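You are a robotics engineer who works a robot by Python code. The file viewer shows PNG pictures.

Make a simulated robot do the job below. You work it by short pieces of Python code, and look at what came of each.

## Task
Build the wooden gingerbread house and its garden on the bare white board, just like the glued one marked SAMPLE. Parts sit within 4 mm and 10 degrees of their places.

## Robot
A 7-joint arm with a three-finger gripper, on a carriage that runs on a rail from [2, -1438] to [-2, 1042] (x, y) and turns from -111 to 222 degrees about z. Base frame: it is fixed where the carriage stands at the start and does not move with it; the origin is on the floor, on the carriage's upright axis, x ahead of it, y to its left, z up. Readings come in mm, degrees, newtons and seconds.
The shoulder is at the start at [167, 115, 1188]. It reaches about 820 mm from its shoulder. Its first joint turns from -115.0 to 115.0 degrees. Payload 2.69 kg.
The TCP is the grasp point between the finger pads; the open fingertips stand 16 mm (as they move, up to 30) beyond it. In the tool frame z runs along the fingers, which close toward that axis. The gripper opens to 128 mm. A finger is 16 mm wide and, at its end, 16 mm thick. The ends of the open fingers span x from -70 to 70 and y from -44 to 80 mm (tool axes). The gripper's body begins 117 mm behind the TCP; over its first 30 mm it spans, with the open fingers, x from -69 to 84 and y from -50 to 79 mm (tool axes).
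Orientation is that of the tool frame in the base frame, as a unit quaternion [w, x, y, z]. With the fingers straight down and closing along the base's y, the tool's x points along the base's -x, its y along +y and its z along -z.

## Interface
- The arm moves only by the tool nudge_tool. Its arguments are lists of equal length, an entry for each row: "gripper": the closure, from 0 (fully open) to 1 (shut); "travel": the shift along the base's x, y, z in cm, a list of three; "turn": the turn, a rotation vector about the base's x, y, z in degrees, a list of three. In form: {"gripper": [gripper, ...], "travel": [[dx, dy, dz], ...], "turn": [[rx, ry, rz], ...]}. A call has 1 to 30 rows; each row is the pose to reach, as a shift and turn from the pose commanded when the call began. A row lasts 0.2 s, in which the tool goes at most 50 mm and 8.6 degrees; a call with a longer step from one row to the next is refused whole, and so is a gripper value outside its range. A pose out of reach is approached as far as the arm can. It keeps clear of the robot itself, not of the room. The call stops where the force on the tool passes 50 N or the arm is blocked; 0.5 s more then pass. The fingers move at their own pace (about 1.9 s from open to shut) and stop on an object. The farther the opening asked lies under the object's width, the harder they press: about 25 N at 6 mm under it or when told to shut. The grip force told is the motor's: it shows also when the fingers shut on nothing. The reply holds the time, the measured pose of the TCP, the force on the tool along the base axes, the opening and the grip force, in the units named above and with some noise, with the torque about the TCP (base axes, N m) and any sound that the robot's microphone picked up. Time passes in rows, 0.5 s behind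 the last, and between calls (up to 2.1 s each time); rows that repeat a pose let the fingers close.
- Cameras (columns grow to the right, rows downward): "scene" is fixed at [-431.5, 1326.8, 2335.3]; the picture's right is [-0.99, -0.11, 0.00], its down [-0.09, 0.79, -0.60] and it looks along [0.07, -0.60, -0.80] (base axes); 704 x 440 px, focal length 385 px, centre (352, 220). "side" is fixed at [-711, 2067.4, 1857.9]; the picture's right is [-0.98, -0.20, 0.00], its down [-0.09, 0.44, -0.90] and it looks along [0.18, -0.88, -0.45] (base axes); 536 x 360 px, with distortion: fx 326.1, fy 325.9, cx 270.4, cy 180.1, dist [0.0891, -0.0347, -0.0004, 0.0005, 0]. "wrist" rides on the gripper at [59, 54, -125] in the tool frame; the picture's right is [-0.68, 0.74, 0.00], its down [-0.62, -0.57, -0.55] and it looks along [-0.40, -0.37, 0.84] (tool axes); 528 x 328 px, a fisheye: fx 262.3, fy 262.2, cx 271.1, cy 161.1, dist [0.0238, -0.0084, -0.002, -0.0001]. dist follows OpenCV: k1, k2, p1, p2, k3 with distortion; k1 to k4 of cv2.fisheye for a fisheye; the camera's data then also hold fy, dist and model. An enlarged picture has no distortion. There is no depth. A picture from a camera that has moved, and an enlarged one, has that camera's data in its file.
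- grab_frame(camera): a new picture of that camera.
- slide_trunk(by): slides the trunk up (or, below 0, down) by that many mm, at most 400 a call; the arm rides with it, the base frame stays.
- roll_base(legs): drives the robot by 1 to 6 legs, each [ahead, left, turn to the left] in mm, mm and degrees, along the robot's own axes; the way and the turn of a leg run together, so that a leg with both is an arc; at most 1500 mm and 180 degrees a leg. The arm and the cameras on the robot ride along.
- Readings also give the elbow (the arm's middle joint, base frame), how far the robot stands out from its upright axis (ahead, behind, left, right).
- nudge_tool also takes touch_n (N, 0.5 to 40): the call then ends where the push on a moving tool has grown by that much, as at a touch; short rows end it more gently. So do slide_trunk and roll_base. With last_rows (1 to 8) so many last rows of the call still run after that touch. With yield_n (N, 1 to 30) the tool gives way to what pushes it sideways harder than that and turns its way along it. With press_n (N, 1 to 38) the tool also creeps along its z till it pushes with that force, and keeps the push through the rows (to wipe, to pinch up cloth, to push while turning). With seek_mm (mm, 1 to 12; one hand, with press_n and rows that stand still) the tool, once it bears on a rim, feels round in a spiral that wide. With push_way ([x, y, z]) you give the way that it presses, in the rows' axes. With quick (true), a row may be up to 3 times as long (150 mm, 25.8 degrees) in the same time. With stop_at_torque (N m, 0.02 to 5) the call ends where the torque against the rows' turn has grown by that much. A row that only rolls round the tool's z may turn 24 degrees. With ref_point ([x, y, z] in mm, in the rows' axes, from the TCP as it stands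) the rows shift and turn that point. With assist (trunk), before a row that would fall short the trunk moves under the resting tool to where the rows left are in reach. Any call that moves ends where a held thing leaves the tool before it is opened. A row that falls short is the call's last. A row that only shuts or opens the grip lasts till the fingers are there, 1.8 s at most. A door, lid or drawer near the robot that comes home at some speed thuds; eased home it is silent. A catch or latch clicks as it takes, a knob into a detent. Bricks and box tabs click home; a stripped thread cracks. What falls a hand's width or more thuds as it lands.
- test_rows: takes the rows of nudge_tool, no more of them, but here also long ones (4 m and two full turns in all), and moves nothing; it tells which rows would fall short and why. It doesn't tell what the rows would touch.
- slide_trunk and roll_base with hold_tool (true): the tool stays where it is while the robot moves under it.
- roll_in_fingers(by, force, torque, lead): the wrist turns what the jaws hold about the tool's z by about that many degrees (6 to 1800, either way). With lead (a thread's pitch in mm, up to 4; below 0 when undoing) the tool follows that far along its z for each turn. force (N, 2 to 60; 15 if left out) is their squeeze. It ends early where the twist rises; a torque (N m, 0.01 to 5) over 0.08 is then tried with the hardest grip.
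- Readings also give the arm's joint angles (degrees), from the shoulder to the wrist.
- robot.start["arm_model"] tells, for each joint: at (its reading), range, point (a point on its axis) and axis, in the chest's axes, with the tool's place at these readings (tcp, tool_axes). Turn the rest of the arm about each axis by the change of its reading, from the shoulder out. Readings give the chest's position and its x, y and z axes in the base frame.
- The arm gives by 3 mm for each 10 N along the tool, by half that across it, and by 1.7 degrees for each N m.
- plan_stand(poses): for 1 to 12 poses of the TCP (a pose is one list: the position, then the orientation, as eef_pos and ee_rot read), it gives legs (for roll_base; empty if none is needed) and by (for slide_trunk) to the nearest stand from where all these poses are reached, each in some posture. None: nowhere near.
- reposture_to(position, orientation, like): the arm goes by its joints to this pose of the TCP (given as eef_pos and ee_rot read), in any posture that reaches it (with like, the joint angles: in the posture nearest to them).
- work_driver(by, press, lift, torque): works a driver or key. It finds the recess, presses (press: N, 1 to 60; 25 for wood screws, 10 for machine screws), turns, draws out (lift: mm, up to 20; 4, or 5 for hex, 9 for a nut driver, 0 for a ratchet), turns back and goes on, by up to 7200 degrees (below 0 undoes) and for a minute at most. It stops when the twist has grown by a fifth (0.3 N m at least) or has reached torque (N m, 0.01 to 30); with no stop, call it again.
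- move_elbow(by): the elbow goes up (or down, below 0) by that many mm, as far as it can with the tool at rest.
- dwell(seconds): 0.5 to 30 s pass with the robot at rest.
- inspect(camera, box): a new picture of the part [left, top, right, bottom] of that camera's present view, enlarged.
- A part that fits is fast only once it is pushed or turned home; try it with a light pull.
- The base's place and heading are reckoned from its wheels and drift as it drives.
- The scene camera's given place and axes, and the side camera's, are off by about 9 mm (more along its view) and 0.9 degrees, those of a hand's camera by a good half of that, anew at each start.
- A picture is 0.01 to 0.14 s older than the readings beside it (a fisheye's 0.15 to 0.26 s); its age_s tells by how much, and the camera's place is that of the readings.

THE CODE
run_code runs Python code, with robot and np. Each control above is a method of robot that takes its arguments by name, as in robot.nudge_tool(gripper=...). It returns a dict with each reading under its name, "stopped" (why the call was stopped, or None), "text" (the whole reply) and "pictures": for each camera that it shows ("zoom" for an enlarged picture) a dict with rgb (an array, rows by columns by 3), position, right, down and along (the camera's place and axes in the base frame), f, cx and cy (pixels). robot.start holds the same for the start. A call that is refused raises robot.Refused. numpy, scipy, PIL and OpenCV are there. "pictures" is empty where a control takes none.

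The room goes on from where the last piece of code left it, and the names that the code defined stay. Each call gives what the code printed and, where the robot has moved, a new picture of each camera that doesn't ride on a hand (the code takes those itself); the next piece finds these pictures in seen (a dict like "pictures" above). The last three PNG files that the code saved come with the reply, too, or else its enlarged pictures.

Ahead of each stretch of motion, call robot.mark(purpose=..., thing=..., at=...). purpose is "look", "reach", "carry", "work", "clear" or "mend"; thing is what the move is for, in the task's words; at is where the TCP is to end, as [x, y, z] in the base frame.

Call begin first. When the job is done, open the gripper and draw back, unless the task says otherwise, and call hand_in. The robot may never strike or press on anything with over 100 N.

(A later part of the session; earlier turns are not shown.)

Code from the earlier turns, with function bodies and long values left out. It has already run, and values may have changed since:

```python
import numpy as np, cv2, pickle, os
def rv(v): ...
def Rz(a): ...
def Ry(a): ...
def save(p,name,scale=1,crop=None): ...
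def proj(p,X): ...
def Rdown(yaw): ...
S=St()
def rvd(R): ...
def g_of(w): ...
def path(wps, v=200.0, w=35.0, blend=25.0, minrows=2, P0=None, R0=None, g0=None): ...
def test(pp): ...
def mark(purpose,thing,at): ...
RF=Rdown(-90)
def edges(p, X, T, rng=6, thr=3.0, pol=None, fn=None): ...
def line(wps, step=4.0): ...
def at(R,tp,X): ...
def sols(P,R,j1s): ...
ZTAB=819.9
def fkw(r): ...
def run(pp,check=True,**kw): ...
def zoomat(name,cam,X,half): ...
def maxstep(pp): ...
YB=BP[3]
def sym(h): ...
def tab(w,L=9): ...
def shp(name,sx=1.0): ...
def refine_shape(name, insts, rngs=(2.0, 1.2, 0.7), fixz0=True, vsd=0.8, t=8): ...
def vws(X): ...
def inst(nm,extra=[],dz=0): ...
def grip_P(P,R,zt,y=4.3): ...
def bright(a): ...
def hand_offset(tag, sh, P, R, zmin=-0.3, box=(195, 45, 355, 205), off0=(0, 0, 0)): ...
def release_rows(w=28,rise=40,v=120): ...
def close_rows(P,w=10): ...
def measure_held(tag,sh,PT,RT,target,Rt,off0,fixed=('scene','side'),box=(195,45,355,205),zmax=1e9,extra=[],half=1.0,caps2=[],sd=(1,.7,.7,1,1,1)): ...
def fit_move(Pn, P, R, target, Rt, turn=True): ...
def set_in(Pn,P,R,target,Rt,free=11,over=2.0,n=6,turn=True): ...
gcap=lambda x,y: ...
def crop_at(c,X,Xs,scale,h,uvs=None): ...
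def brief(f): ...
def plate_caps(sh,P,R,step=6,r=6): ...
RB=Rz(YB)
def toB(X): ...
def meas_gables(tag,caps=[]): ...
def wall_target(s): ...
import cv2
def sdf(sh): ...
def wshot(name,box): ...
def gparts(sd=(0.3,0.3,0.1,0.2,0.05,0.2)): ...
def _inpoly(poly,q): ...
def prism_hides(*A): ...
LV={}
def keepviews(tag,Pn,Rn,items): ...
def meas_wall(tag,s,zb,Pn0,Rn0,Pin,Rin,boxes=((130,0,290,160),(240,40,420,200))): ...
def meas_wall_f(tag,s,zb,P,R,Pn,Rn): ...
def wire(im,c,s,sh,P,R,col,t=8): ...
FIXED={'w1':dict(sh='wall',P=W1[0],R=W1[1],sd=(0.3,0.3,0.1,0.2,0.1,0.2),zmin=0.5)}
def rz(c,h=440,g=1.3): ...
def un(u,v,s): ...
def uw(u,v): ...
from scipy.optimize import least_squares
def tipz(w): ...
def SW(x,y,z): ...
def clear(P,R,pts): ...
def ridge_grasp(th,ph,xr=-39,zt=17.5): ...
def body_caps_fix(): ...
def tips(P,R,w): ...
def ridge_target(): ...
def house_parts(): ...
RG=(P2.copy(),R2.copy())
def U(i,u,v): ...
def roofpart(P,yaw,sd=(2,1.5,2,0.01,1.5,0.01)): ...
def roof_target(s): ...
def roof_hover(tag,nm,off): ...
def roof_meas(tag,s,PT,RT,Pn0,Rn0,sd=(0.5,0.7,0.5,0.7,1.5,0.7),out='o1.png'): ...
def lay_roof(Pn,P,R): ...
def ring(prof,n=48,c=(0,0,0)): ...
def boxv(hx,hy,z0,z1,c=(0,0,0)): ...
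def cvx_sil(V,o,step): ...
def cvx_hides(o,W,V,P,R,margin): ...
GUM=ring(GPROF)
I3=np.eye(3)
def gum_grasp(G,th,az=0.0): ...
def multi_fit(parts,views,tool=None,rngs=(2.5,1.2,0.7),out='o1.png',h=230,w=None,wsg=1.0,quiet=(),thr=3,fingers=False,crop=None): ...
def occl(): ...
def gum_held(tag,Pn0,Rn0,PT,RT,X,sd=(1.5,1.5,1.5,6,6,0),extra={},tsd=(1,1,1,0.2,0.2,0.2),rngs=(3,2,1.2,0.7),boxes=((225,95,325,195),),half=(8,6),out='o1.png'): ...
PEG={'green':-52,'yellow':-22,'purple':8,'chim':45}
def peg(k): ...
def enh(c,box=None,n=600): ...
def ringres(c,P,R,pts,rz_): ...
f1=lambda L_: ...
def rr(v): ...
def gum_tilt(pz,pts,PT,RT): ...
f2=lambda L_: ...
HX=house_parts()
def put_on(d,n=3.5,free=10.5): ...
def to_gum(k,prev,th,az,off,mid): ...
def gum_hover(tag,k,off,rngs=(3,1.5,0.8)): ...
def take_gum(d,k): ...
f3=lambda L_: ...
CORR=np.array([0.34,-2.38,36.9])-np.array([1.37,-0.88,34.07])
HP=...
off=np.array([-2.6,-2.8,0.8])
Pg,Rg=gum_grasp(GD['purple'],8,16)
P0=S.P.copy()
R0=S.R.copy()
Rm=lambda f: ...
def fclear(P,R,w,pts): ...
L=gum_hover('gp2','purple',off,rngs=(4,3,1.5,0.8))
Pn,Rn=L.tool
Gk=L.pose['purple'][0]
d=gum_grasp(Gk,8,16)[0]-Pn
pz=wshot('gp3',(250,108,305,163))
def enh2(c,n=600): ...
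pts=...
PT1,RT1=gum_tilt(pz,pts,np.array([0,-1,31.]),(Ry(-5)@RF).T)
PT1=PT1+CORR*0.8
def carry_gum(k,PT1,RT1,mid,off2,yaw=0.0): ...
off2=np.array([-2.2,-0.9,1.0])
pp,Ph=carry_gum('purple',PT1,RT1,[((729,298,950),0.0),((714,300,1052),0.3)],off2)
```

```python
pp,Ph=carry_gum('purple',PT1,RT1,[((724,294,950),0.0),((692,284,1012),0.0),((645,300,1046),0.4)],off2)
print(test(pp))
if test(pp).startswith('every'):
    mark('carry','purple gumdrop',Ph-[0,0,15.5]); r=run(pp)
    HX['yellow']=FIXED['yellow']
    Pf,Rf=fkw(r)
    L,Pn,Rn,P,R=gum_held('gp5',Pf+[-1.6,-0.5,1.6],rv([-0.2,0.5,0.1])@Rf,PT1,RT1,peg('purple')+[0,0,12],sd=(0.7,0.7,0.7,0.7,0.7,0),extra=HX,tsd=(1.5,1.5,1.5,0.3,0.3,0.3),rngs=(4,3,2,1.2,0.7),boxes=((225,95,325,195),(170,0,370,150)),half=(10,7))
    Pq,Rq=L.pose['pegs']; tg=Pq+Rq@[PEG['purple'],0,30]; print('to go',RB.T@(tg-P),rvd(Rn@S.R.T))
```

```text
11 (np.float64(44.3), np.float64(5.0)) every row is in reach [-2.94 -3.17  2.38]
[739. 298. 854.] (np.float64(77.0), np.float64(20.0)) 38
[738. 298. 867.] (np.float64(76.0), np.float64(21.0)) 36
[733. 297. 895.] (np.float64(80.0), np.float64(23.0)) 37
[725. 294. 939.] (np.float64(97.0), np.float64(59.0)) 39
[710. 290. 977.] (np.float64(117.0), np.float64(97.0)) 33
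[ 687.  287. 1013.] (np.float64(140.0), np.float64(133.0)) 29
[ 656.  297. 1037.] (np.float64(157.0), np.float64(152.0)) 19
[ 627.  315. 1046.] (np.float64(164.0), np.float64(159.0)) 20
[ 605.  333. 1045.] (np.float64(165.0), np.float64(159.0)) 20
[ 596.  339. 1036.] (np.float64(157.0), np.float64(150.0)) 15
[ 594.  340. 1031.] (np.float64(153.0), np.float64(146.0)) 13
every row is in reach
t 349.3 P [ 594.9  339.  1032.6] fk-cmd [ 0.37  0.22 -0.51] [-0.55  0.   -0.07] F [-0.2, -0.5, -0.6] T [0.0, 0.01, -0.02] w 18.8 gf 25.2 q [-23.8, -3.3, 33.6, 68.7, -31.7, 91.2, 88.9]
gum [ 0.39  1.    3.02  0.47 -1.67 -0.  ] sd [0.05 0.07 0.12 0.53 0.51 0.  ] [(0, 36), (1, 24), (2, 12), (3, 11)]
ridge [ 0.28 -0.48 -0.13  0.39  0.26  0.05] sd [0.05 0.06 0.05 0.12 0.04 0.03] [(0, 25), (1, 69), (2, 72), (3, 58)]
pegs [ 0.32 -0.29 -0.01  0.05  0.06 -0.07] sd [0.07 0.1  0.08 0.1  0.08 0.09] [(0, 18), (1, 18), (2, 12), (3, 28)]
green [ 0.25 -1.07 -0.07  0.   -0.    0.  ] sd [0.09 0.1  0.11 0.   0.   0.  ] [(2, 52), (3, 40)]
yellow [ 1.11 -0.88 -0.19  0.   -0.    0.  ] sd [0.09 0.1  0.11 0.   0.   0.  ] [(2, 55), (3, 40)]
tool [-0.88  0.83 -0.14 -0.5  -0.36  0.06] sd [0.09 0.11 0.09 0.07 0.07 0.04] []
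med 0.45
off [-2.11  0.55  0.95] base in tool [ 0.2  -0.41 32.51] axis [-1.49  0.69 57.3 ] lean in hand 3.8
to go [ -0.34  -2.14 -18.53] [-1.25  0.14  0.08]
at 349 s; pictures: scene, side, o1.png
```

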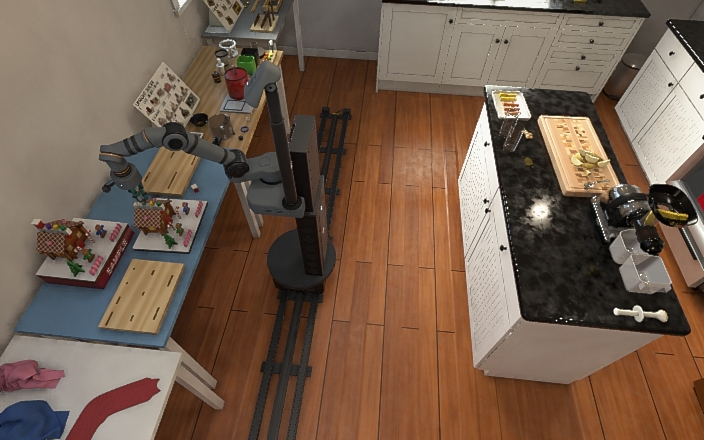

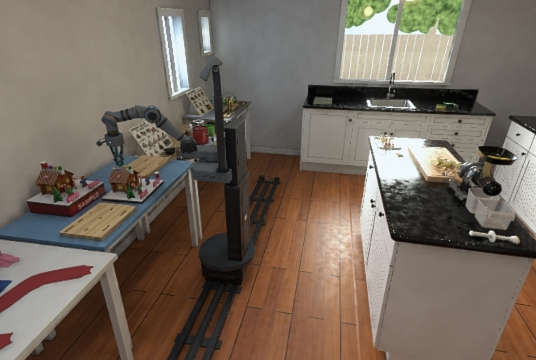

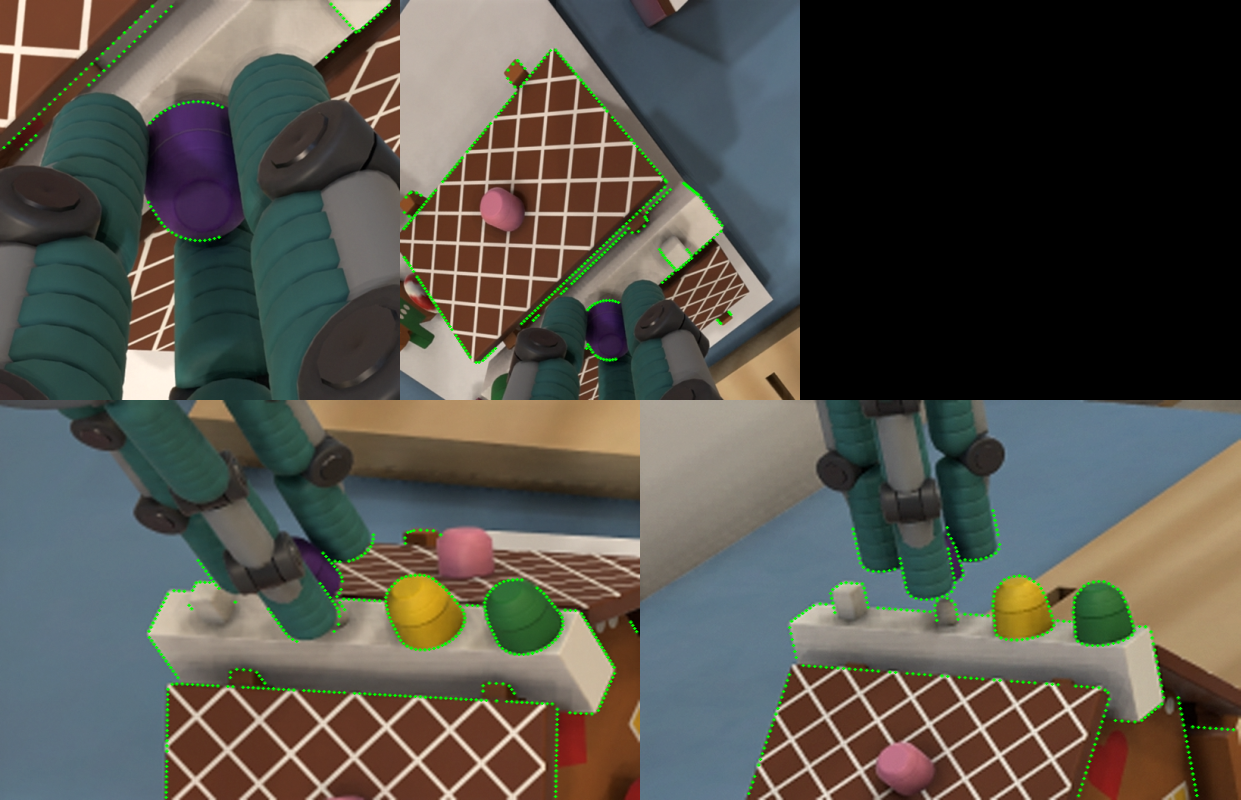

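```python
d=put_on(RB@np.array([-0.3,-1.65,-18.6]))
PT1,RT1=Rn.T@(P-Pn),Rn.T@R
L,Pn,Rn,P,R=gum_held('gp8',Pn+d,Rn,PT1,RT1,peg('purple')+[0,0,8],sd=(0.5,0.5,0.5,1,1,0),extra=HX,tsd=(1,1,1,0.2,0.2,0.2),boxes=((225,95,325,195),(170,0,370,150)),half=(10,7))
print('to go',RB.T@(tg-P))
cv=[zoomat('ch2'+c,c,(490,112,838),5) for c in('scene','side')]
save(np.hstack([rz(c,400,1.3) for c in cv]),'o2.png')
```

```text
cmd now [ 594.13  338.06 1012.67] short of the end by [ 0.   0.  -1.7]
t 352.0 P [ 593.5  336.3 1013.3] fk-cmd [-0.85 -1.54  0.  ] [-0.48  0.05 -0.09] F [0.3, 1.1, 1.3] T [0.07, -0.03, 0.06] w 18.4 gf 25.1 q [-23.6, -3.2, 33.4, 73.5, -29.4, 85.3, 91.3]
   >> stopped in row 10: the force on the tool changed by as much as was asked; the commanded pose now lies on the row's line, as far along as the tool got
above aim by -0.1
gum [ 0.03  0.03  0.14  0.21 -0.93 -0.  ] sd [0.05 0.08 0.13 0.66 0.63 0.  ] [(0, 35), (1, 25), (2, 12), (3, 10)]
ridge [-0.24 -0.76 -0.02  0.58  0.23 -0.27] sd [0.05 0.06 0.06 0.12 0.04 0.03] [(0, 21), (1, 75), (2, 67), (3, 45)]
pegs [-0.11 -0.77  0.06  0.13 -0.06 -0.16] sd [0.07 0.11 0.08 0.1  0.09 0.09] [(0, 19), (1, 20), (2, 7), (3, 15)]
green [-0.07 -1.52  0.06  0.   -0.    0.  ] sd [0.09 0.11 0.11 0.   0.   0.  ] [(2, 54), (3, 40)]
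yellow [ 0.48 -1.7  -0.15  0.   -0.    0.  ] sd [0.09 0.1  0.11 0.   0.   0.  ] [(2, 55), (3, 40)]
tool [-1.12 -1.14  0.5  -0.26 -0.16  0.15] sd [0.07 0.09 0.09 0.07 0.07 0.04] []
med 0.45
off [-3.23 -0.59  1.45] base in tool [ 0.25 -0.23 32.36] axis [-2.58  0.74 57.24] lean in hand 3.7
to go [ 0.86  0.7  -0.48]
at 352 s; pictures: scene, side, o1.png, o2.png
```

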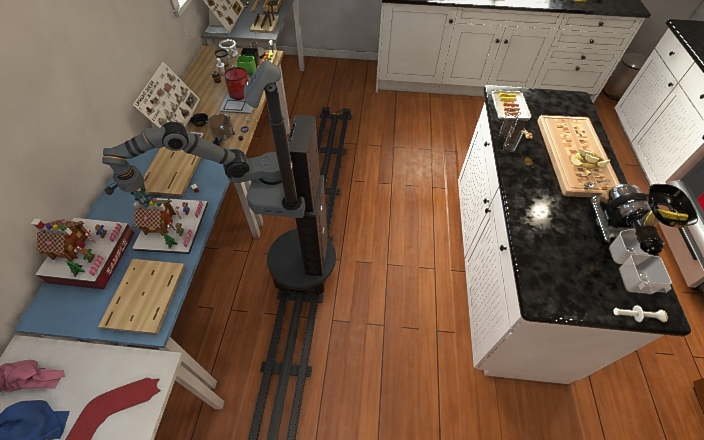

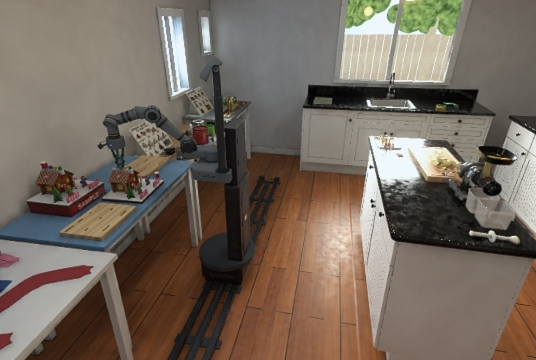

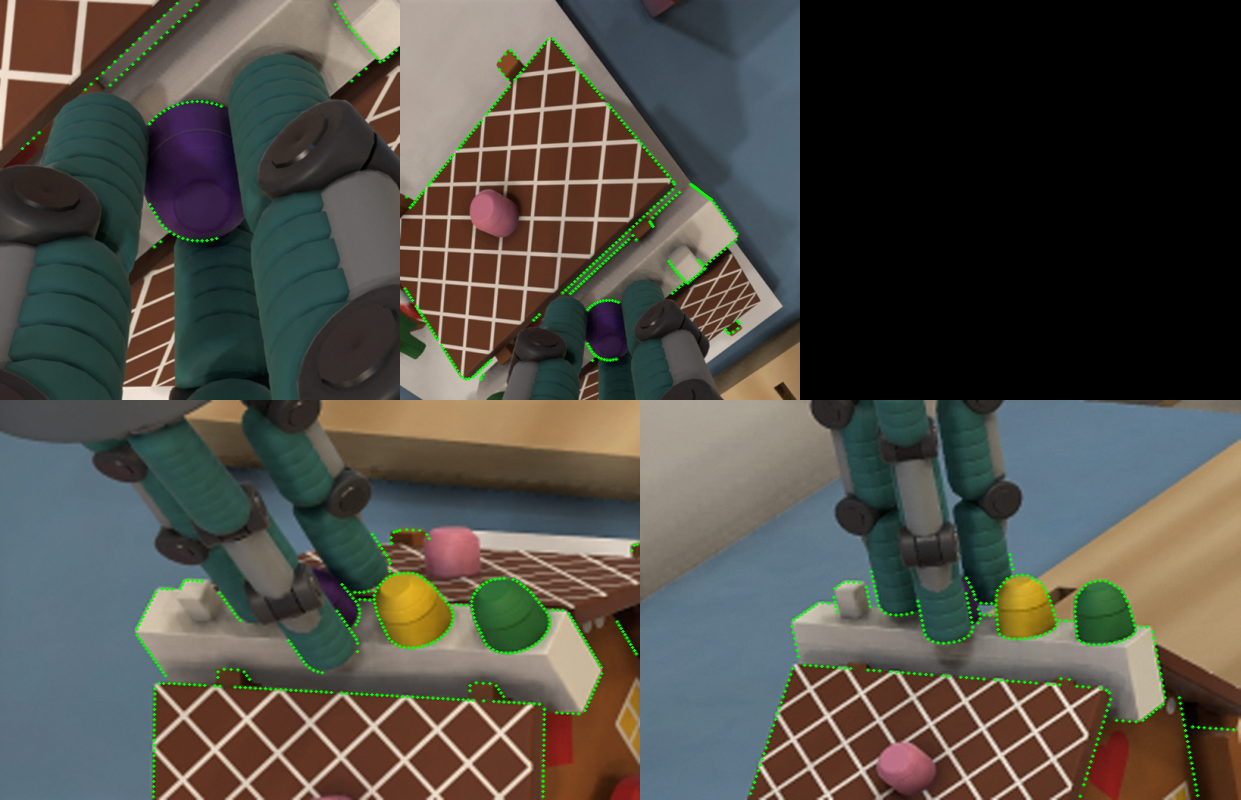

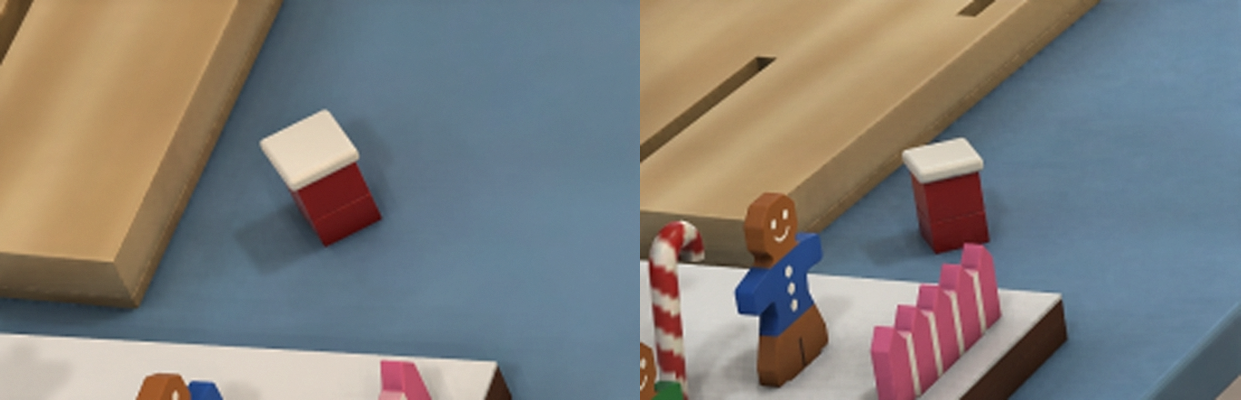

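```python
FIXED['purple']=dict(cvx=[GUM],P=peg('purple'),R=I3,sd=(0.7,0.7,0.3,0,0,0))
cvs=LV['chim'][:3]+cv
def chim_v(a,h,b,t,bev=1.2):
    cap=np.vstack([boxv(b-bev,b-bev,h,h+t),boxv(b,b-bev,h+bev,h+t-bev),boxv(b-bev,b,h+bev,h+t-bev)])
    return [boxv(a,a,0,h),cap]
x=np.array([490,112,48,10.5,33,13,6.0])
def cm(x): return np.array([x[0],x[1],ZTAB]),Rz(x[2]),chim_v(*x[3:])
for rng in (6,4,3,2,1.2,0.8):
    P_,R_,Vs=cm(x); M=[]
    for c in cvs:
        o=c['position']; sc=c['f']/np.linalg.norm(P_-o)
        for j,V in enumerate(Vs):
            X,T=cvx_sil(V,R_.T@(o-P_),1.5); W=P_+X@R_.T
            k=~cvx_hides(o,W,Vs[1-j],P_,R_,0.5); X,T,W=X[k],T[k],W[k]
            ok,m,nn=edges(c,W,T@R_.T,rng=max(2,rng*sc),thr=3)
            U=X[ok].copy()
            if j==0: U/=[x[3],x[3],x[4]]
            else: U=(U-[0,0,x[4]])/[x[5],x[5],x[6]]
            M.append((c,j,U,m[ok],nn[ok],sc))
    def rr(v):
        o=[]
        for c,j,U,m,nn,sc in M:
            X=U*[v[3],v[3],v[4]] if j==0 else U*[v[5],v[5],v[6]]+[0,0,v[4]]
            o.append(((proj(c,np.array([v[0],v[1],ZTAB])+X@Rz(v[2]).T)-m)*nn).sum(1)/sc)
        return np.concatenate(o)
    x=least_squares(rr,x,loss='cauchy',f_scale=max(0.3,rng/4)).x; print(x,np.median(np.abs(rr(x))).round(2))
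PC,RC,CHV=cm(x); CX=x.copy()
L=multi_fit({'chim':dict(cvx=CHV,P=PC,R=RC,sd=(1,1,0.2,0,0,2),zc=20)},[(c,'f') for c in cvs],None,rngs=(1.2,0.8),h=150)
print(L.pose['chim'][0],rvd(L.pose['chim'][1]))
```

```text
[492.19 106.82  46.72  10.3   32.6   12.55   6.82] 0.94
[493.56 104.19  43.57  10.86  31.41  12.9    5.62] 0.35
[493.64 103.72  43.55  10.85  30.57  13.     5.87] 0.44
[493.77 103.49  43.38  10.85  30.52  12.98   5.9 ] 0.31
[493.86 103.37  43.42  10.83  30.45  12.92   6.  ] 0.22
[493.87 103.38  43.46  10.84  30.43  12.92   6.01] 0.21
chim [-0.08 -0.02 -0.04  0.   -0.    0.12] sd [0.01 0.01 0.01 0.   0.   0.09] [(0, 170), (1, 152), (2, 38), (3, 111), (4, 77)]
med 0.96
[493.83 103.31 819.86] [ 0.   -0.   43.58]
at 352 s; pictures: o1.png
```

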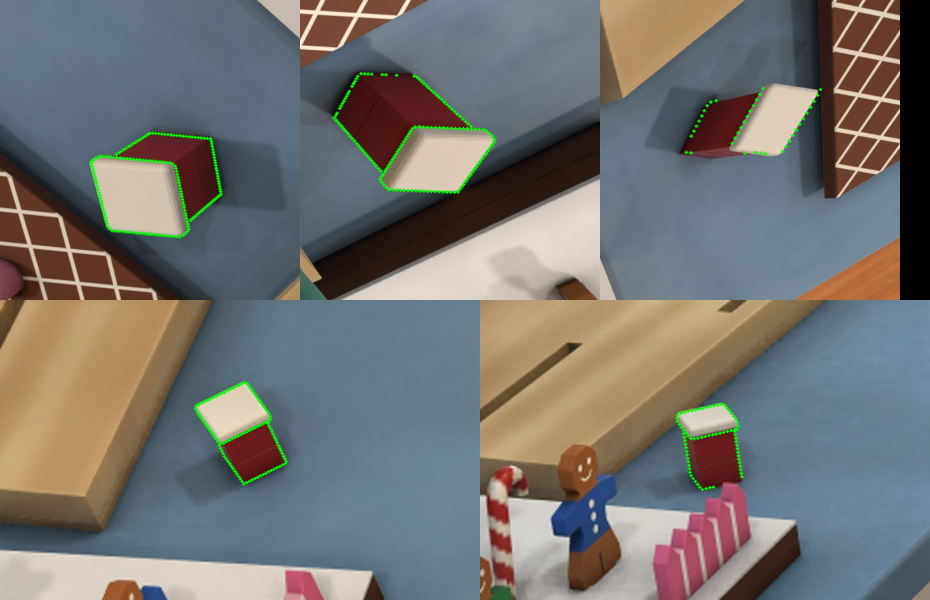

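```python
PC,RC=L.pose['chim']; yc=rvd(RC)[2]
off=np.array([-3.0,-1.8,0.8])
Rg=Rdown(yc-90)
Pg=at(Rg,[0,3.0,29.3],PC+[0,0,22])-off; Ph=Pg+[0,0,21]
P0=S.P.copy(); R0=S.R.copy(); Rm=lambda f: rv(rvd(Rg@R0.T)*f)@R0
wps=[(P0-36*R0[:,2],None,g_of(26),100),(np.array([555,245,1035.]),Rm(0.3),g_of(32),220),(np.array([502,122,945.]),Rm(0.95),g_of(44),220),(Ph+[0,2,18],Rg,None,150),(Ph,Rg,None,70)]
pp=[(P0,R0,g_of(26))]+path(wps,g0=g_of(26),blend=20,w=38)
print(len(pp),maxstep(pp),test(pp+[(Pg,Rg,S.g)]))
HP2=np.vstack([HP,[peg('purple')+[0,0,19]],[roof_target(-1)[0]+roof_target(-1)[1]@[x,y,z] for x in range(-60,61,10) for y,z in((3,-40),(3,0),(18,0),(3,40))]])
for a in pp: print(a[0].round(0),fclear(a[0]+off,a[1],128*(1-a[2]),HP2))
print([q.round(0) for q in sols(Pg,Rg,[-40,-20,0,20])][::2])
mark('clear','purple gumdrop',P0-36*R0[:,2]); run(pp[:3])
mark('reach','chimney',Pg); r=run(pp[3:]+[pp[-1]])
def chim_fit(tag,P_,R_,held,Pn0,Rn0,X,extra={},sd=(1,1,0.2,0,0,1),tsd=(1.5,1.5,1.5,0.1,0.1,0.2),boxes=((205,65,345,205),),half=(9,6.5),rngs=(4,2.5,1.2,0.7),wsg=2.0):
    vs=[(wshot(tag+'a%d'%i,b),'w') for i,b in enumerate(boxes)]+[(zoomat(tag+'s','scene',X,half[0]),'f'),(zoomat(tag+'d','side',X,half[1]),'f')]
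    parts={'chim':dict(cvx=CHV,P=P_,R=R_,sd=sd,held=held,zc=20)}; parts.update(extra)
    L=multi_fit(parts,vs,(Pn0,Rn0,tsd),rngs=rngs,h=200,fingers=True,wsg=wsg,quiet=('gf','gb','w1','w2','roofA','roofB','green','yellow'))
    Pn,Rn=L.tool; P,R=L.pose['chim']; print('off',Pn-S.P,rvd(Rn@S.R.T),'in tool',Rn.T@(P-Pn),'pose',P,rvd(R))
    return L,Pn,Rn,P,R
Pf,Rf=fkw(r)
L,Pn,Rn,P,R=chim_fit('c1',PC,RC,False,S.P+off,Rf,PC+[0,0,35])
```

```text
13 (np.float64(44.2), np.float64(7.4)) every row is in reach
[ 594.  338. 1013.] 4
[ 594.  338. 1020.] 5
[ 592.  339. 1039.] 15
[ 584.  319. 1045.] 10
[ 569.  280. 1040.] 34
[ 554.  242. 1031.] 42
[ 540.  210. 1009.] 49
[525. 176. 984.] 68
[511. 144. 961.] 85
[501. 119. 937.] 102
[496. 107. 912.] 110
[495. 104. 897.] 113
[495. 103. 891.] 113
[array([-40.,  57.,  31., 117.,  -9.,  36.,  20.]), array([-20.,  30.,  27., 128.,  -7.,  29.,  29.]), array([  0.,  -1.,  25., 131.,  -7.,  27.,  40.]), array([ 20., -31.,  27., 128.,  -8.,  30.,  50.])]
t 353.4 P [ 593.3  337.8 1040.8] fk-cmd [-1.05 -1.37  1.11] [-0.46 -0.08 -0.14] F [-0.4, 0.2, -0.3] T [-0.02, 0.01, 0.03] w 25.6 gf 0.0 q [-23.7, -3.3, 32.3, 68.8, -32.2, 92.6, 88.1]
t 356.1 P [497.2 100.  892.9] fk-cmd [ 0.2  -1.85 -0.64] [-0.4  -0.23 -0.08] F [0.3, -0.7, -0.1] T [-0.02, 0.0, -0.01] w 43.6 gf 0.0 q [2.1, -3.9, 21.4, 130.6, -9.1, 32.2, 41.0]
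chim [ 0.31  0.46  0.48  0.   -0.   -0.06] sd [0.03 0.1  0.09 0.   0.   0.13] [(0, 181), (1, 94), (2, 75)]
tool [ 1.51 -1.16 -0.55 -0.58  0.16 -0.45] sd [0.07 0.1  0.1  0.07 0.06 0.07] []
med 0.52
off [-1.49 -2.96  0.25] [-0.99 -0.06 -0.53] in tool [ 3.31  3.78 71.2 ] pose [493.74 103.86 820.34] [ 0.    0.   43.52]
at 356 s; pictures: scene, side, o1.png
```

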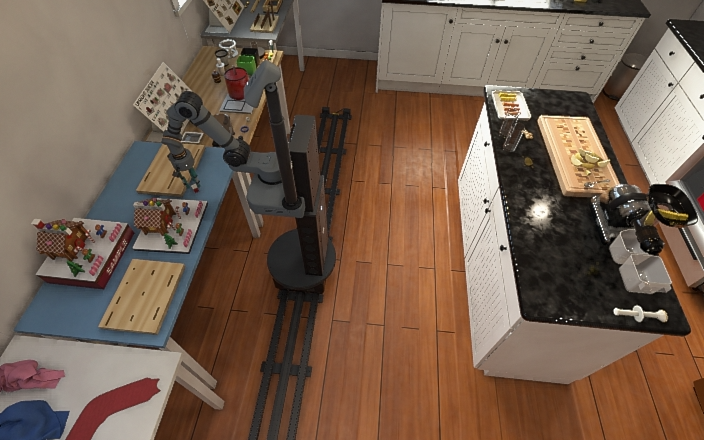

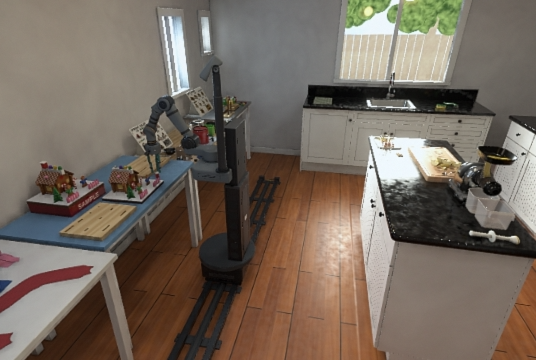

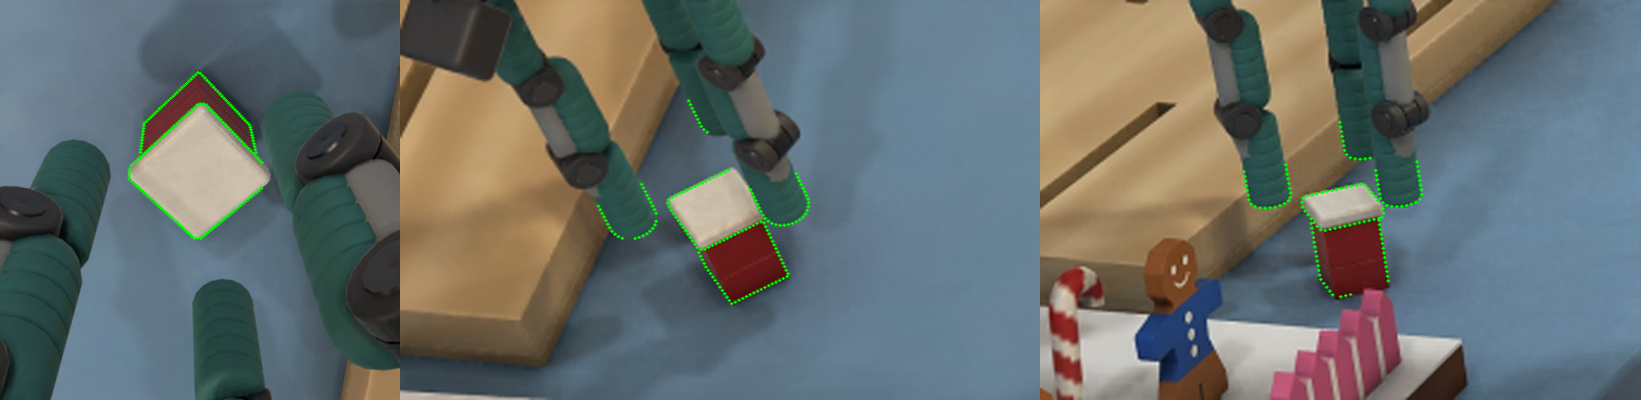

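```python
capc=P+[0,0,33.4]; q=Rn.T@(capc-Pn); print(q)
lat=Rn@np.array([q[0],q[1]-3.1,0])*0.85
Rc=rv([0.6,0.1,0.3])@S.R
Pg=S.P+lat+[0,0,-20.0]-(Rc-S.R)@[0,0,18]
pp=path([(Pg+[0,0,13],Rc,None,45),(Pg,Rc,None,55)],blend=12)+[(Pg,Rc,g_of(34)),(Pg,Rc,g_of(25)),(Pg,Rc,g_of(25))]
mark('reach','chimney',Pg)
off=Pn-S.P; dR=Rn@S.R.T
r=run(pp)
L,Pn,Rn,P,R=chim_fit('c2',P,R,False,S.P+off,dR@S.R,PC+[0,0,25],sd=(1.5,1.5,0.5,1.5,1.5,3))
print('cap in tool',Rn.T@(P+R@[0,0,33.4]-Pn),'yaw in hand',rvd(R@(Rn@Rdown(-90).T).T))
```

```text
[ 2.87  3.41 37.8 ]
t 362.8 P [495.  104.  872.1] fk-cmd [ 0.51 -0.78 -0.35] [-0.52 -0.25  0.08] F [0.8, 0.3, 0.3] T [0.03, -0.01, -0.01] w 30.6 gf 12.4 q [2.1, -4.0, 24.9, 131.8, -6.6, 26.8, 41.1]
   >> mean force: [-0.06, 0.0, 0.05]
chim [ 0.55  1.14  0.18  1.02  0.07 -1.1 ] sd [0.05 0.14 0.1  0.13 0.13 0.18] [(0, 128), (1, 64), (2, 47)]
tool [ 0.19  1.28  0.42 -0.06  0.15 -0.3 ] sd [0.08 0.12 0.12 0.09 0.08 0.1 ] []
med 0.52
off [-1.3  -1.68  0.67] [-1.05  0.09 -0.83] in tool [ 0.61  2.76 51.46] pose [493.36 105.06 820.52] [ 0.94  0.45 42.42]
cap in tool [-0.1   2.54 18.06] yaw in hand [ 1.14  0.56 -0.64]
at 363 s; pictures: scene, side, o1.png
```

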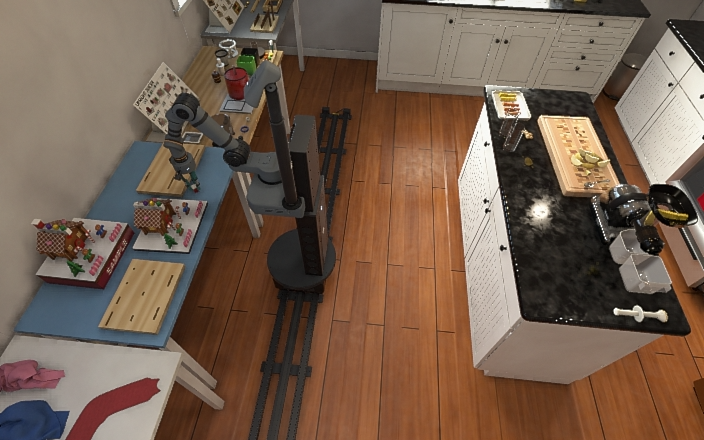

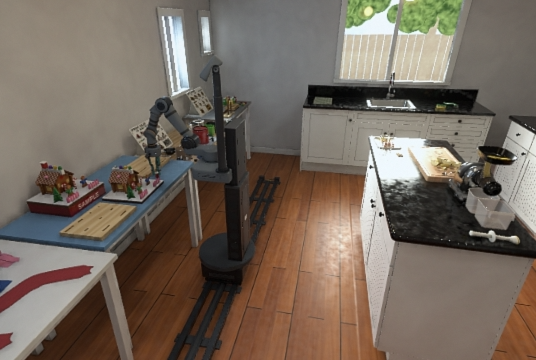

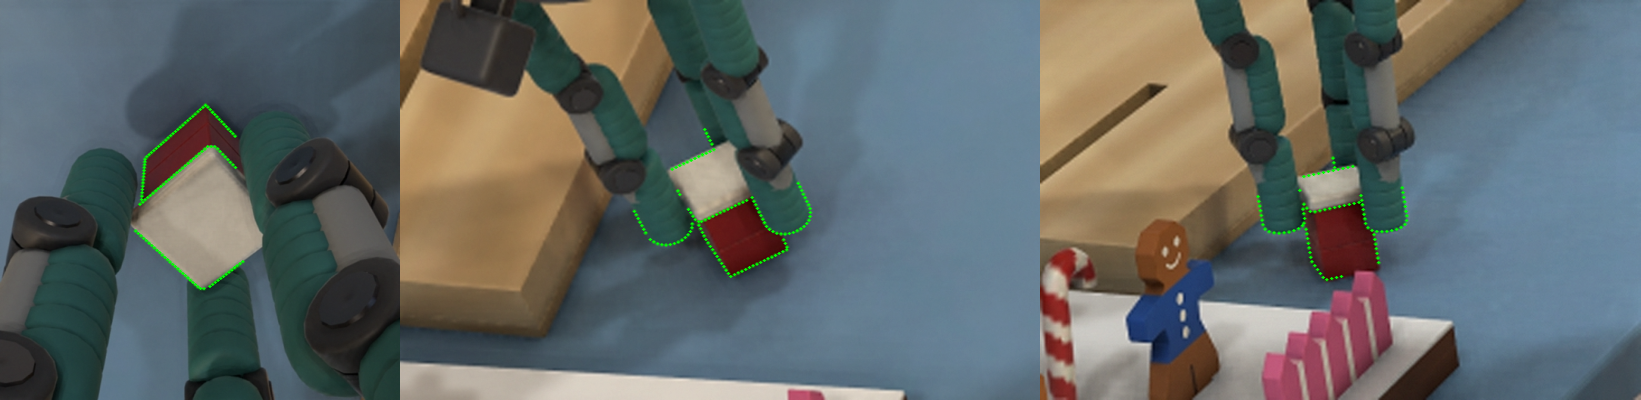

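```python
PT,RT=Rn.T@(P-Pn),Rn.T@R
Rtc=RG[1]@Rz(90)
Rp=Rtc@RT.T
off2=np.array([-2.5,-1.5,0.5])
Rh=rv([0.6,0,0.3])@Rp
Ph=peg('chim')+[0,0,18.5]-Rp@PT-off2
mark('carry','chimney',Ph-[0,0,18.5])
r=robot.slide_trunk(by=100); S.last=r; print(r['stopped'],r['eef_pos'],r['width'],r['chest position'])
S.P=S.P+[0,0,100]; CH=np.array([-0.9,99.0,1205.5])
P0=S.P.copy(); R0=S.R.copy(); Rm=lambda f: rv(rvd(Rh@R0.T)*f)@R0
wps=[(np.array([590,235,1062.]),Rm(0.8),None,210),(Ph+[-1,-14,16],Rh,None,180),(Ph,Rh,None,60)]
pp=path(wps,blend=22,w=38); print(len(pp),maxstep(pp),test(pp))
for a in pp: print(a[0].round(0),toB(a[0]+off2+a[1]@PT).round(0))
r=run(pp+[pp[-1]])
Pf,Rf=fkw(r); HX['purple']=FIXED['purple']; HX['roofA']=FIXED['roofA']
L,Pn,Rn,P,R=chim_fit('c3',PT,RT,True,Pf+[-1.8,-0.8,1.3],Rf,peg('chim')+[0,0,22],extra=HX,sd=(0.5,0.5,0.7,1,1,1.5),tsd=(1.5,1.5,1.5,0.3,0.3,0.3),boxes=((205,65,345,205),(140,0,400,200)),half=(12,8.5),rngs=(4,3,2,1.2,0.7),wsg=1.5)
Pq,Rq=L.pose['pegs']; tg=Pq+Rq@[PEG['chim'],0,30]; print('to go',RB.T@(tg-P),'turn',rvd(Rq@Rz(90)@R.T))
```

```text
None [494.7, 102.5, 972.4] 30.6 [0.2, 100.1, 1206.3]
12 (np.float64(34.0), np.float64(7.2)) every row is in reach
[498. 112. 976.] [ -41. -219.   86.]
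[515. 134. 991.] [ -24. -197.  102.]
[ 531.  156. 1007.] [  -6. -176.  117.]
[ 549.  180. 1024.] [  12. -152.  134.]
[ 566.  202. 1039.] [  29. -131.  150.]
[ 582.  225. 1055.] [  47. -108.  165.]
[ 598.  253. 1063.] [ 63. -81. 173.]
[ 612.  282. 1065.] [ 78. -52. 175.]
[ 625.  312. 1066.] [ 93. -23. 176.]
[ 631.  328. 1061.] [ 99.  -8. 172.]
[ 632.  335. 1054.] [ 99.  -0. 164.]
[ 632.  337. 1051.] [100.   2. 161.]
t 367.5 P [ 632.8  336.4 1053.2] fk-cmd [0.26 0.31 0.49] [ 0.12 -0.67 -0.33] F [0.7, -0.4, -0.5] T [0.01, -0.03, -0.02] w 30.6 gf 12.6 q [-13.0, -13.2, 44.7, 67.0, -23.2, 78.3, 1.5]
chim [ 0.3   0.14  0.38 -0.06 -0.29 -0.34] sd [0.05 0.04 0.08 0.07 0.1  0.14] [(0, 126), (1, 62), (2, 81), (3, 62)]
ridge [ 0.05 -0.44  0.05  0.29  0.12 -0.3 ] sd [0.06 0.06 0.06 0.11 0.07 0.06] [(0, 45), (1, 64), (2, 33), (3, 30)]
pegs [-0.13 -0.12  0.    0.02 -0.02 -0.02] sd [0.13 0.16 0.09 0.1  0.09 0.1 ] [(2, 3), (3, 13)]
purple [ 0.97 -0.98 -0.24  0.    0.    0.  ] sd [0.05 0.06 0.07 0.   0.   0.  ] [(0, 66), (1, 35), (2, 54), (3, 40)]
tool [ 0.43 -0.48 -0.99 -0.23  0.15  0.25] sd [0.07 0.07 0.08 0.05 0.05 0.04] []
med 0.43
off [-1.12 -0.98  0.8 ] [-0.12 -0.52 -0.08] in tool [ 0.74  3.06 51.07] pose [ 631.62  339.15 1000.8 ] [-0.41 -1.03 92.37]
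to go [ -1.86  -1.34 -19.19] turn [-0.76  0.55  0.09]
at 367 s; pictures: scene, side, o1.png
```

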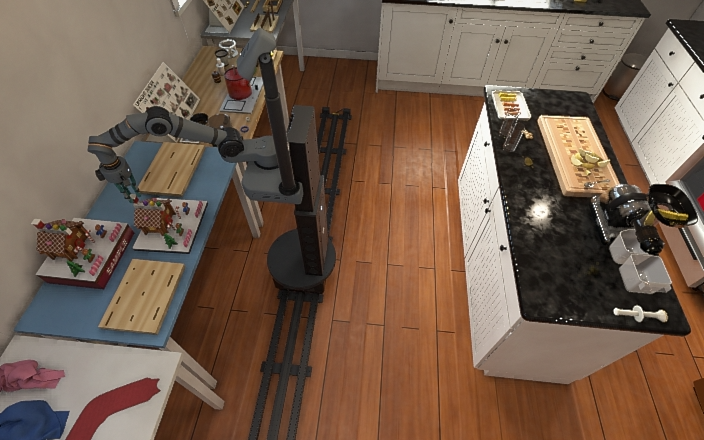

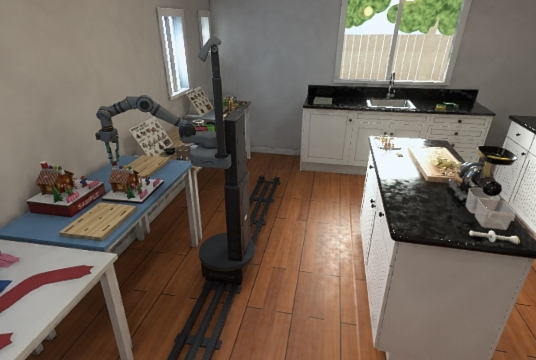

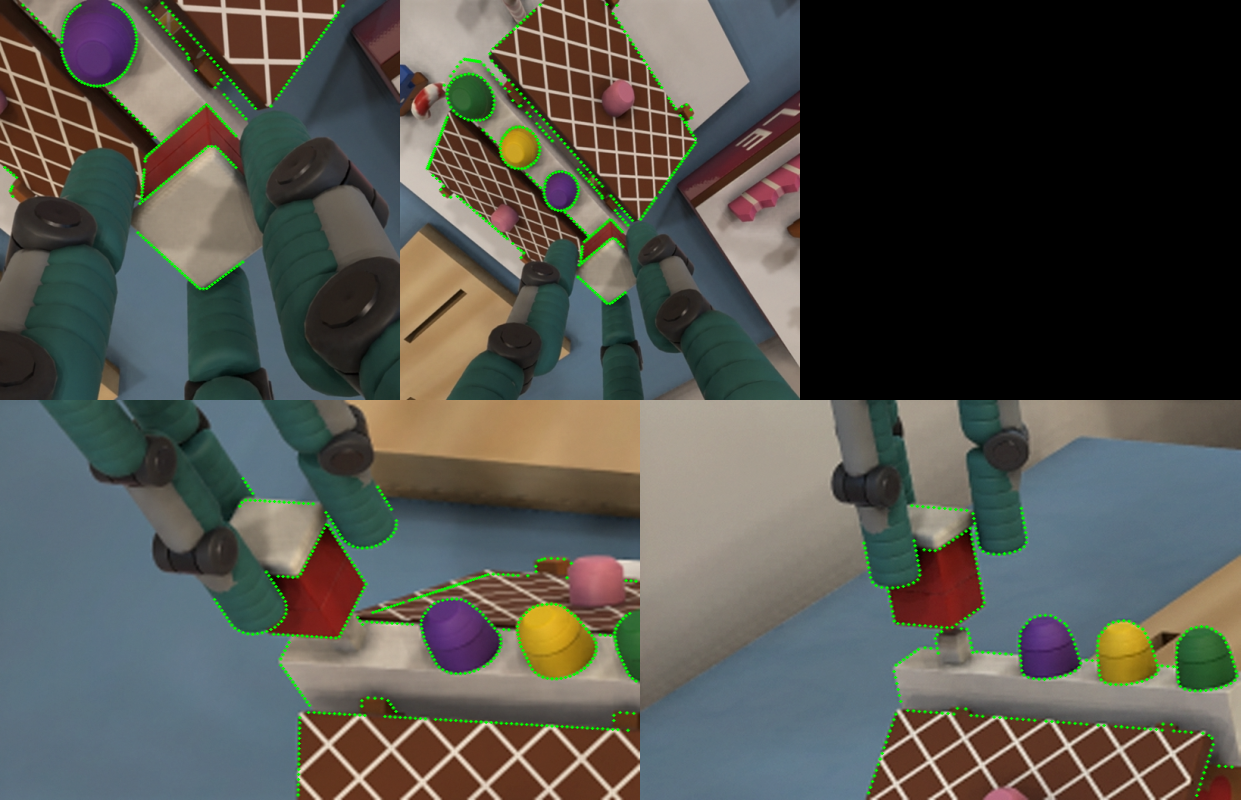

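```python
Pr_,Rr_=L.pose['ridge']; tg=Pr_+Rr_@[44.9,0,30]; print(RB.T@(tg-P))
PT,RT=Rn.T@(P-Pn),Rn.T@R
Pc0=S.P.copy(); Rc0=S.R.copy()
Pe,Re=fit_move(Pn,P,R,tg+RB@[0.6,0.6,13.6],Rr_@Rz(90)@rv([0,0,0]),[0.6,0.8,1])
r=run(line([(Pe,Re,2.2)])+[(Pe,Re,S.g)])
L,Pn,Rn,P,R=chim_fit('c4',PT,RT,True,Pn+S.P-Pc0+[-0.6,-0.6,0.3],S.R@Rc0.T@Rn,peg('chim')+[0,0,20],extra=HX,sd=(0.3,0.3,0.4,0.5,0.5,0.7),tsd=(1,1,1,0.3,0.3,0.3),boxes=((205,65,345,205),(140,0,400,200)),half=(12,8.5),rngs=(3,2,1.2,0.7),wsg=1.5)
Pr_,Rr_=L.pose['ridge']; tg=Pr_+Rr_@[44.9,0,30]; print('to go',RB.T@(tg-P),'turn',rvd(Rr_@Rz(90)@R.T))
```

```text
[ -1.71  -2.02 -19.25]
t 368.3 P [ 630.9  336.9 1047.6] fk-cmd [-0.75 -0.75 -0.35] [ 0.34 -0.74 -0.18] F [0.1, 0.8, 0.2] T [-0.02, -0.01, -0.01] w 30.6 gf 12.9 q [-12.8, -13.2, 45.1, 67.8, -22.7, 77.4, 1.6]
chim [-0.13  0.05 -0.18  0.17  0.08 -0.17] sd [0.05 0.04 0.08 0.08 0.09 0.14] [(0, 128), (1, 63), (2, 81), (3, 61)]
ridge [-0.11 -0.4   0.04 -0.04  0.03 -0.19] sd [0.07 0.07 0.06 0.12 0.07 0.07] [(0, 43), (1, 65), (2, 29), (3, 30)]
pegs [ 0.05  0.04 -0.   -0.01  0.01  0.01] sd [0.15 0.18 0.1  0.1  0.1  0.1 ] [(3, 3)]
purple [ 0.25 -0.52  0.39  0.    0.    0.  ] sd [0.05 0.05 0.08 0.   0.   0.  ] [(0, 79), (1, 36), (2, 53), (3, 40)]
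tool [-0.31 -0.61 -1.48  0.81 -0.7   0.17] sd [0.07 0.07 0.08 0.05 0.05 0.04] []
med 0.51
off [-2.03 -2.19 -0.37] [ 0.69 -1.22  0.1 ] in tool [ 0.79  2.94 51.26] pose [630.23 337.07 993.84] [-0.04 -1.34 92.19]
to go [ -0.46   0.3  -12.23] turn [-1.25  0.57  0.1 ]
at 368 s; pictures: scene, side, o1.png
```

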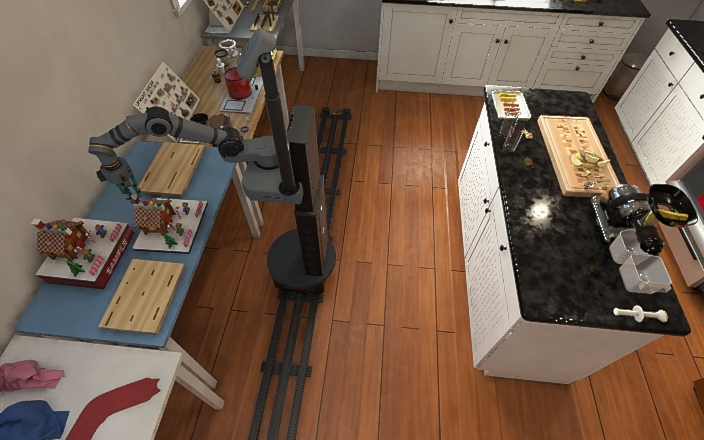

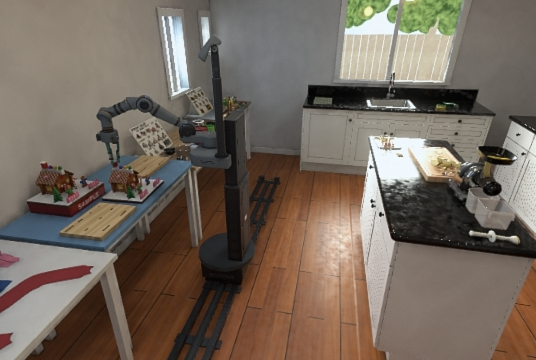

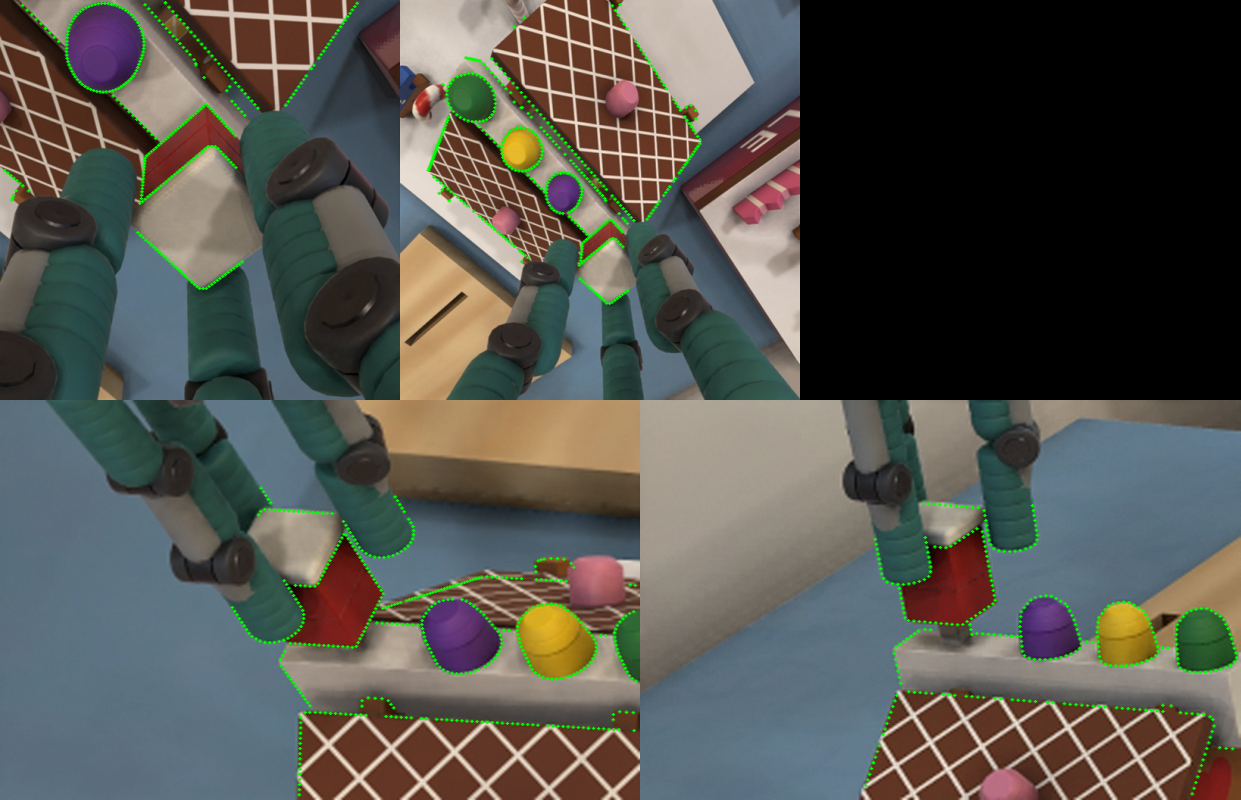

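```python
Pc0=S.P.copy()
Pe=S.P+RB@[-0.25,0.1,-12.5]
r=run(line([(Pe+[0,0,11],None,1.5),(Pe+[0,0,-2],None,2.2)]),touch_n=3)
print('above aim by',(S.P-Pe)[2])
L,Pn,Rn,P,R=chim_fit('c5',PT,RT,True,Pn+S.P-Pc0,rv([-0.4,0.4,0])@Rn,peg('chim')+[0,0,16],extra=HX,sd=(0.3,0.3,0.6,1,1,1),tsd=(1,1,1,0.3,0.3,0.3),boxes=((205,65,345,205),(140,0,400,200)),half=(12,8.5),rngs=(3,2,1.2,0.7),wsg=1.5)
Pr_,Rr_=L.pose['ridge']; tg=Pr_+Rr_@[44.9,0,30]; print('to go',RB.T@(tg-P),'turn',rvd(Rr_@Rz(90)@R.T))
```

```text
cmd now [ 630.97  336.17 1033.15] short of the end by [ 0.   0.  -2.2]
t 370.6 P [ 629.7  336.  1034.7] fk-cmd [-0.75 -0.46  0.  ] [ 0.34 -0.65 -0.19] F [-0.3, -0.6, 0.2] T [-0.01, 0.01, -0.01] w 30.6 gf 12.3 q [-12.6, -13.5, 46.0, 69.0, -21.8, 74.9, 2.6]
   >> stopped in row 8: the force on the tool changed by as much as was asked; the commanded pose now lies on the row's line, as far along as the tool got
above aim by 0.20004461345661184
chim [ 0.46  0.05  0.19  0.14 -0.87  0.04] sd [0.05 0.04 0.08 0.07 0.09 0.14] [(0, 129), (1, 61), (2, 79), (3, 61)]
ridge [ 0.07 -0.54  0.01  0.24  0.1  -0.24] sd [0.07 0.06 0.06 0.12 0.07 0.06] [(0, 39), (1, 69), (2, 20), (3, 24)]
pegs [0. 0. 0. 0. 0. 0.] sd [0.2 0.2 0.1 0.1 0.1 0.1] []
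purple [ 0.71 -1.   -0.02  0.    0.   -0.  ] sd [0.05 0.05 0.07 0.   0.   0.  ] [(0, 79), (1, 39), (2, 54), (3, 40)]
tool [ 0.17  0.55  0.9  -0.11  0.13  0.06] sd [0.07 0.07 0.07 0.05 0.06 0.04] []
med 0.46
off [-1.85 -1.65  0.53] [ 0.18 -0.69  0.16] in tool [ 0.77  3.52 50.88] pose [629.64 337.82 982.78] [ 0.73 -1.27 92.47]
to go [ 0.33 -0.79 -1.25] turn [-1.4   0.11 -0.22]
at 371 s; pictures: scene, side, o1.png
```

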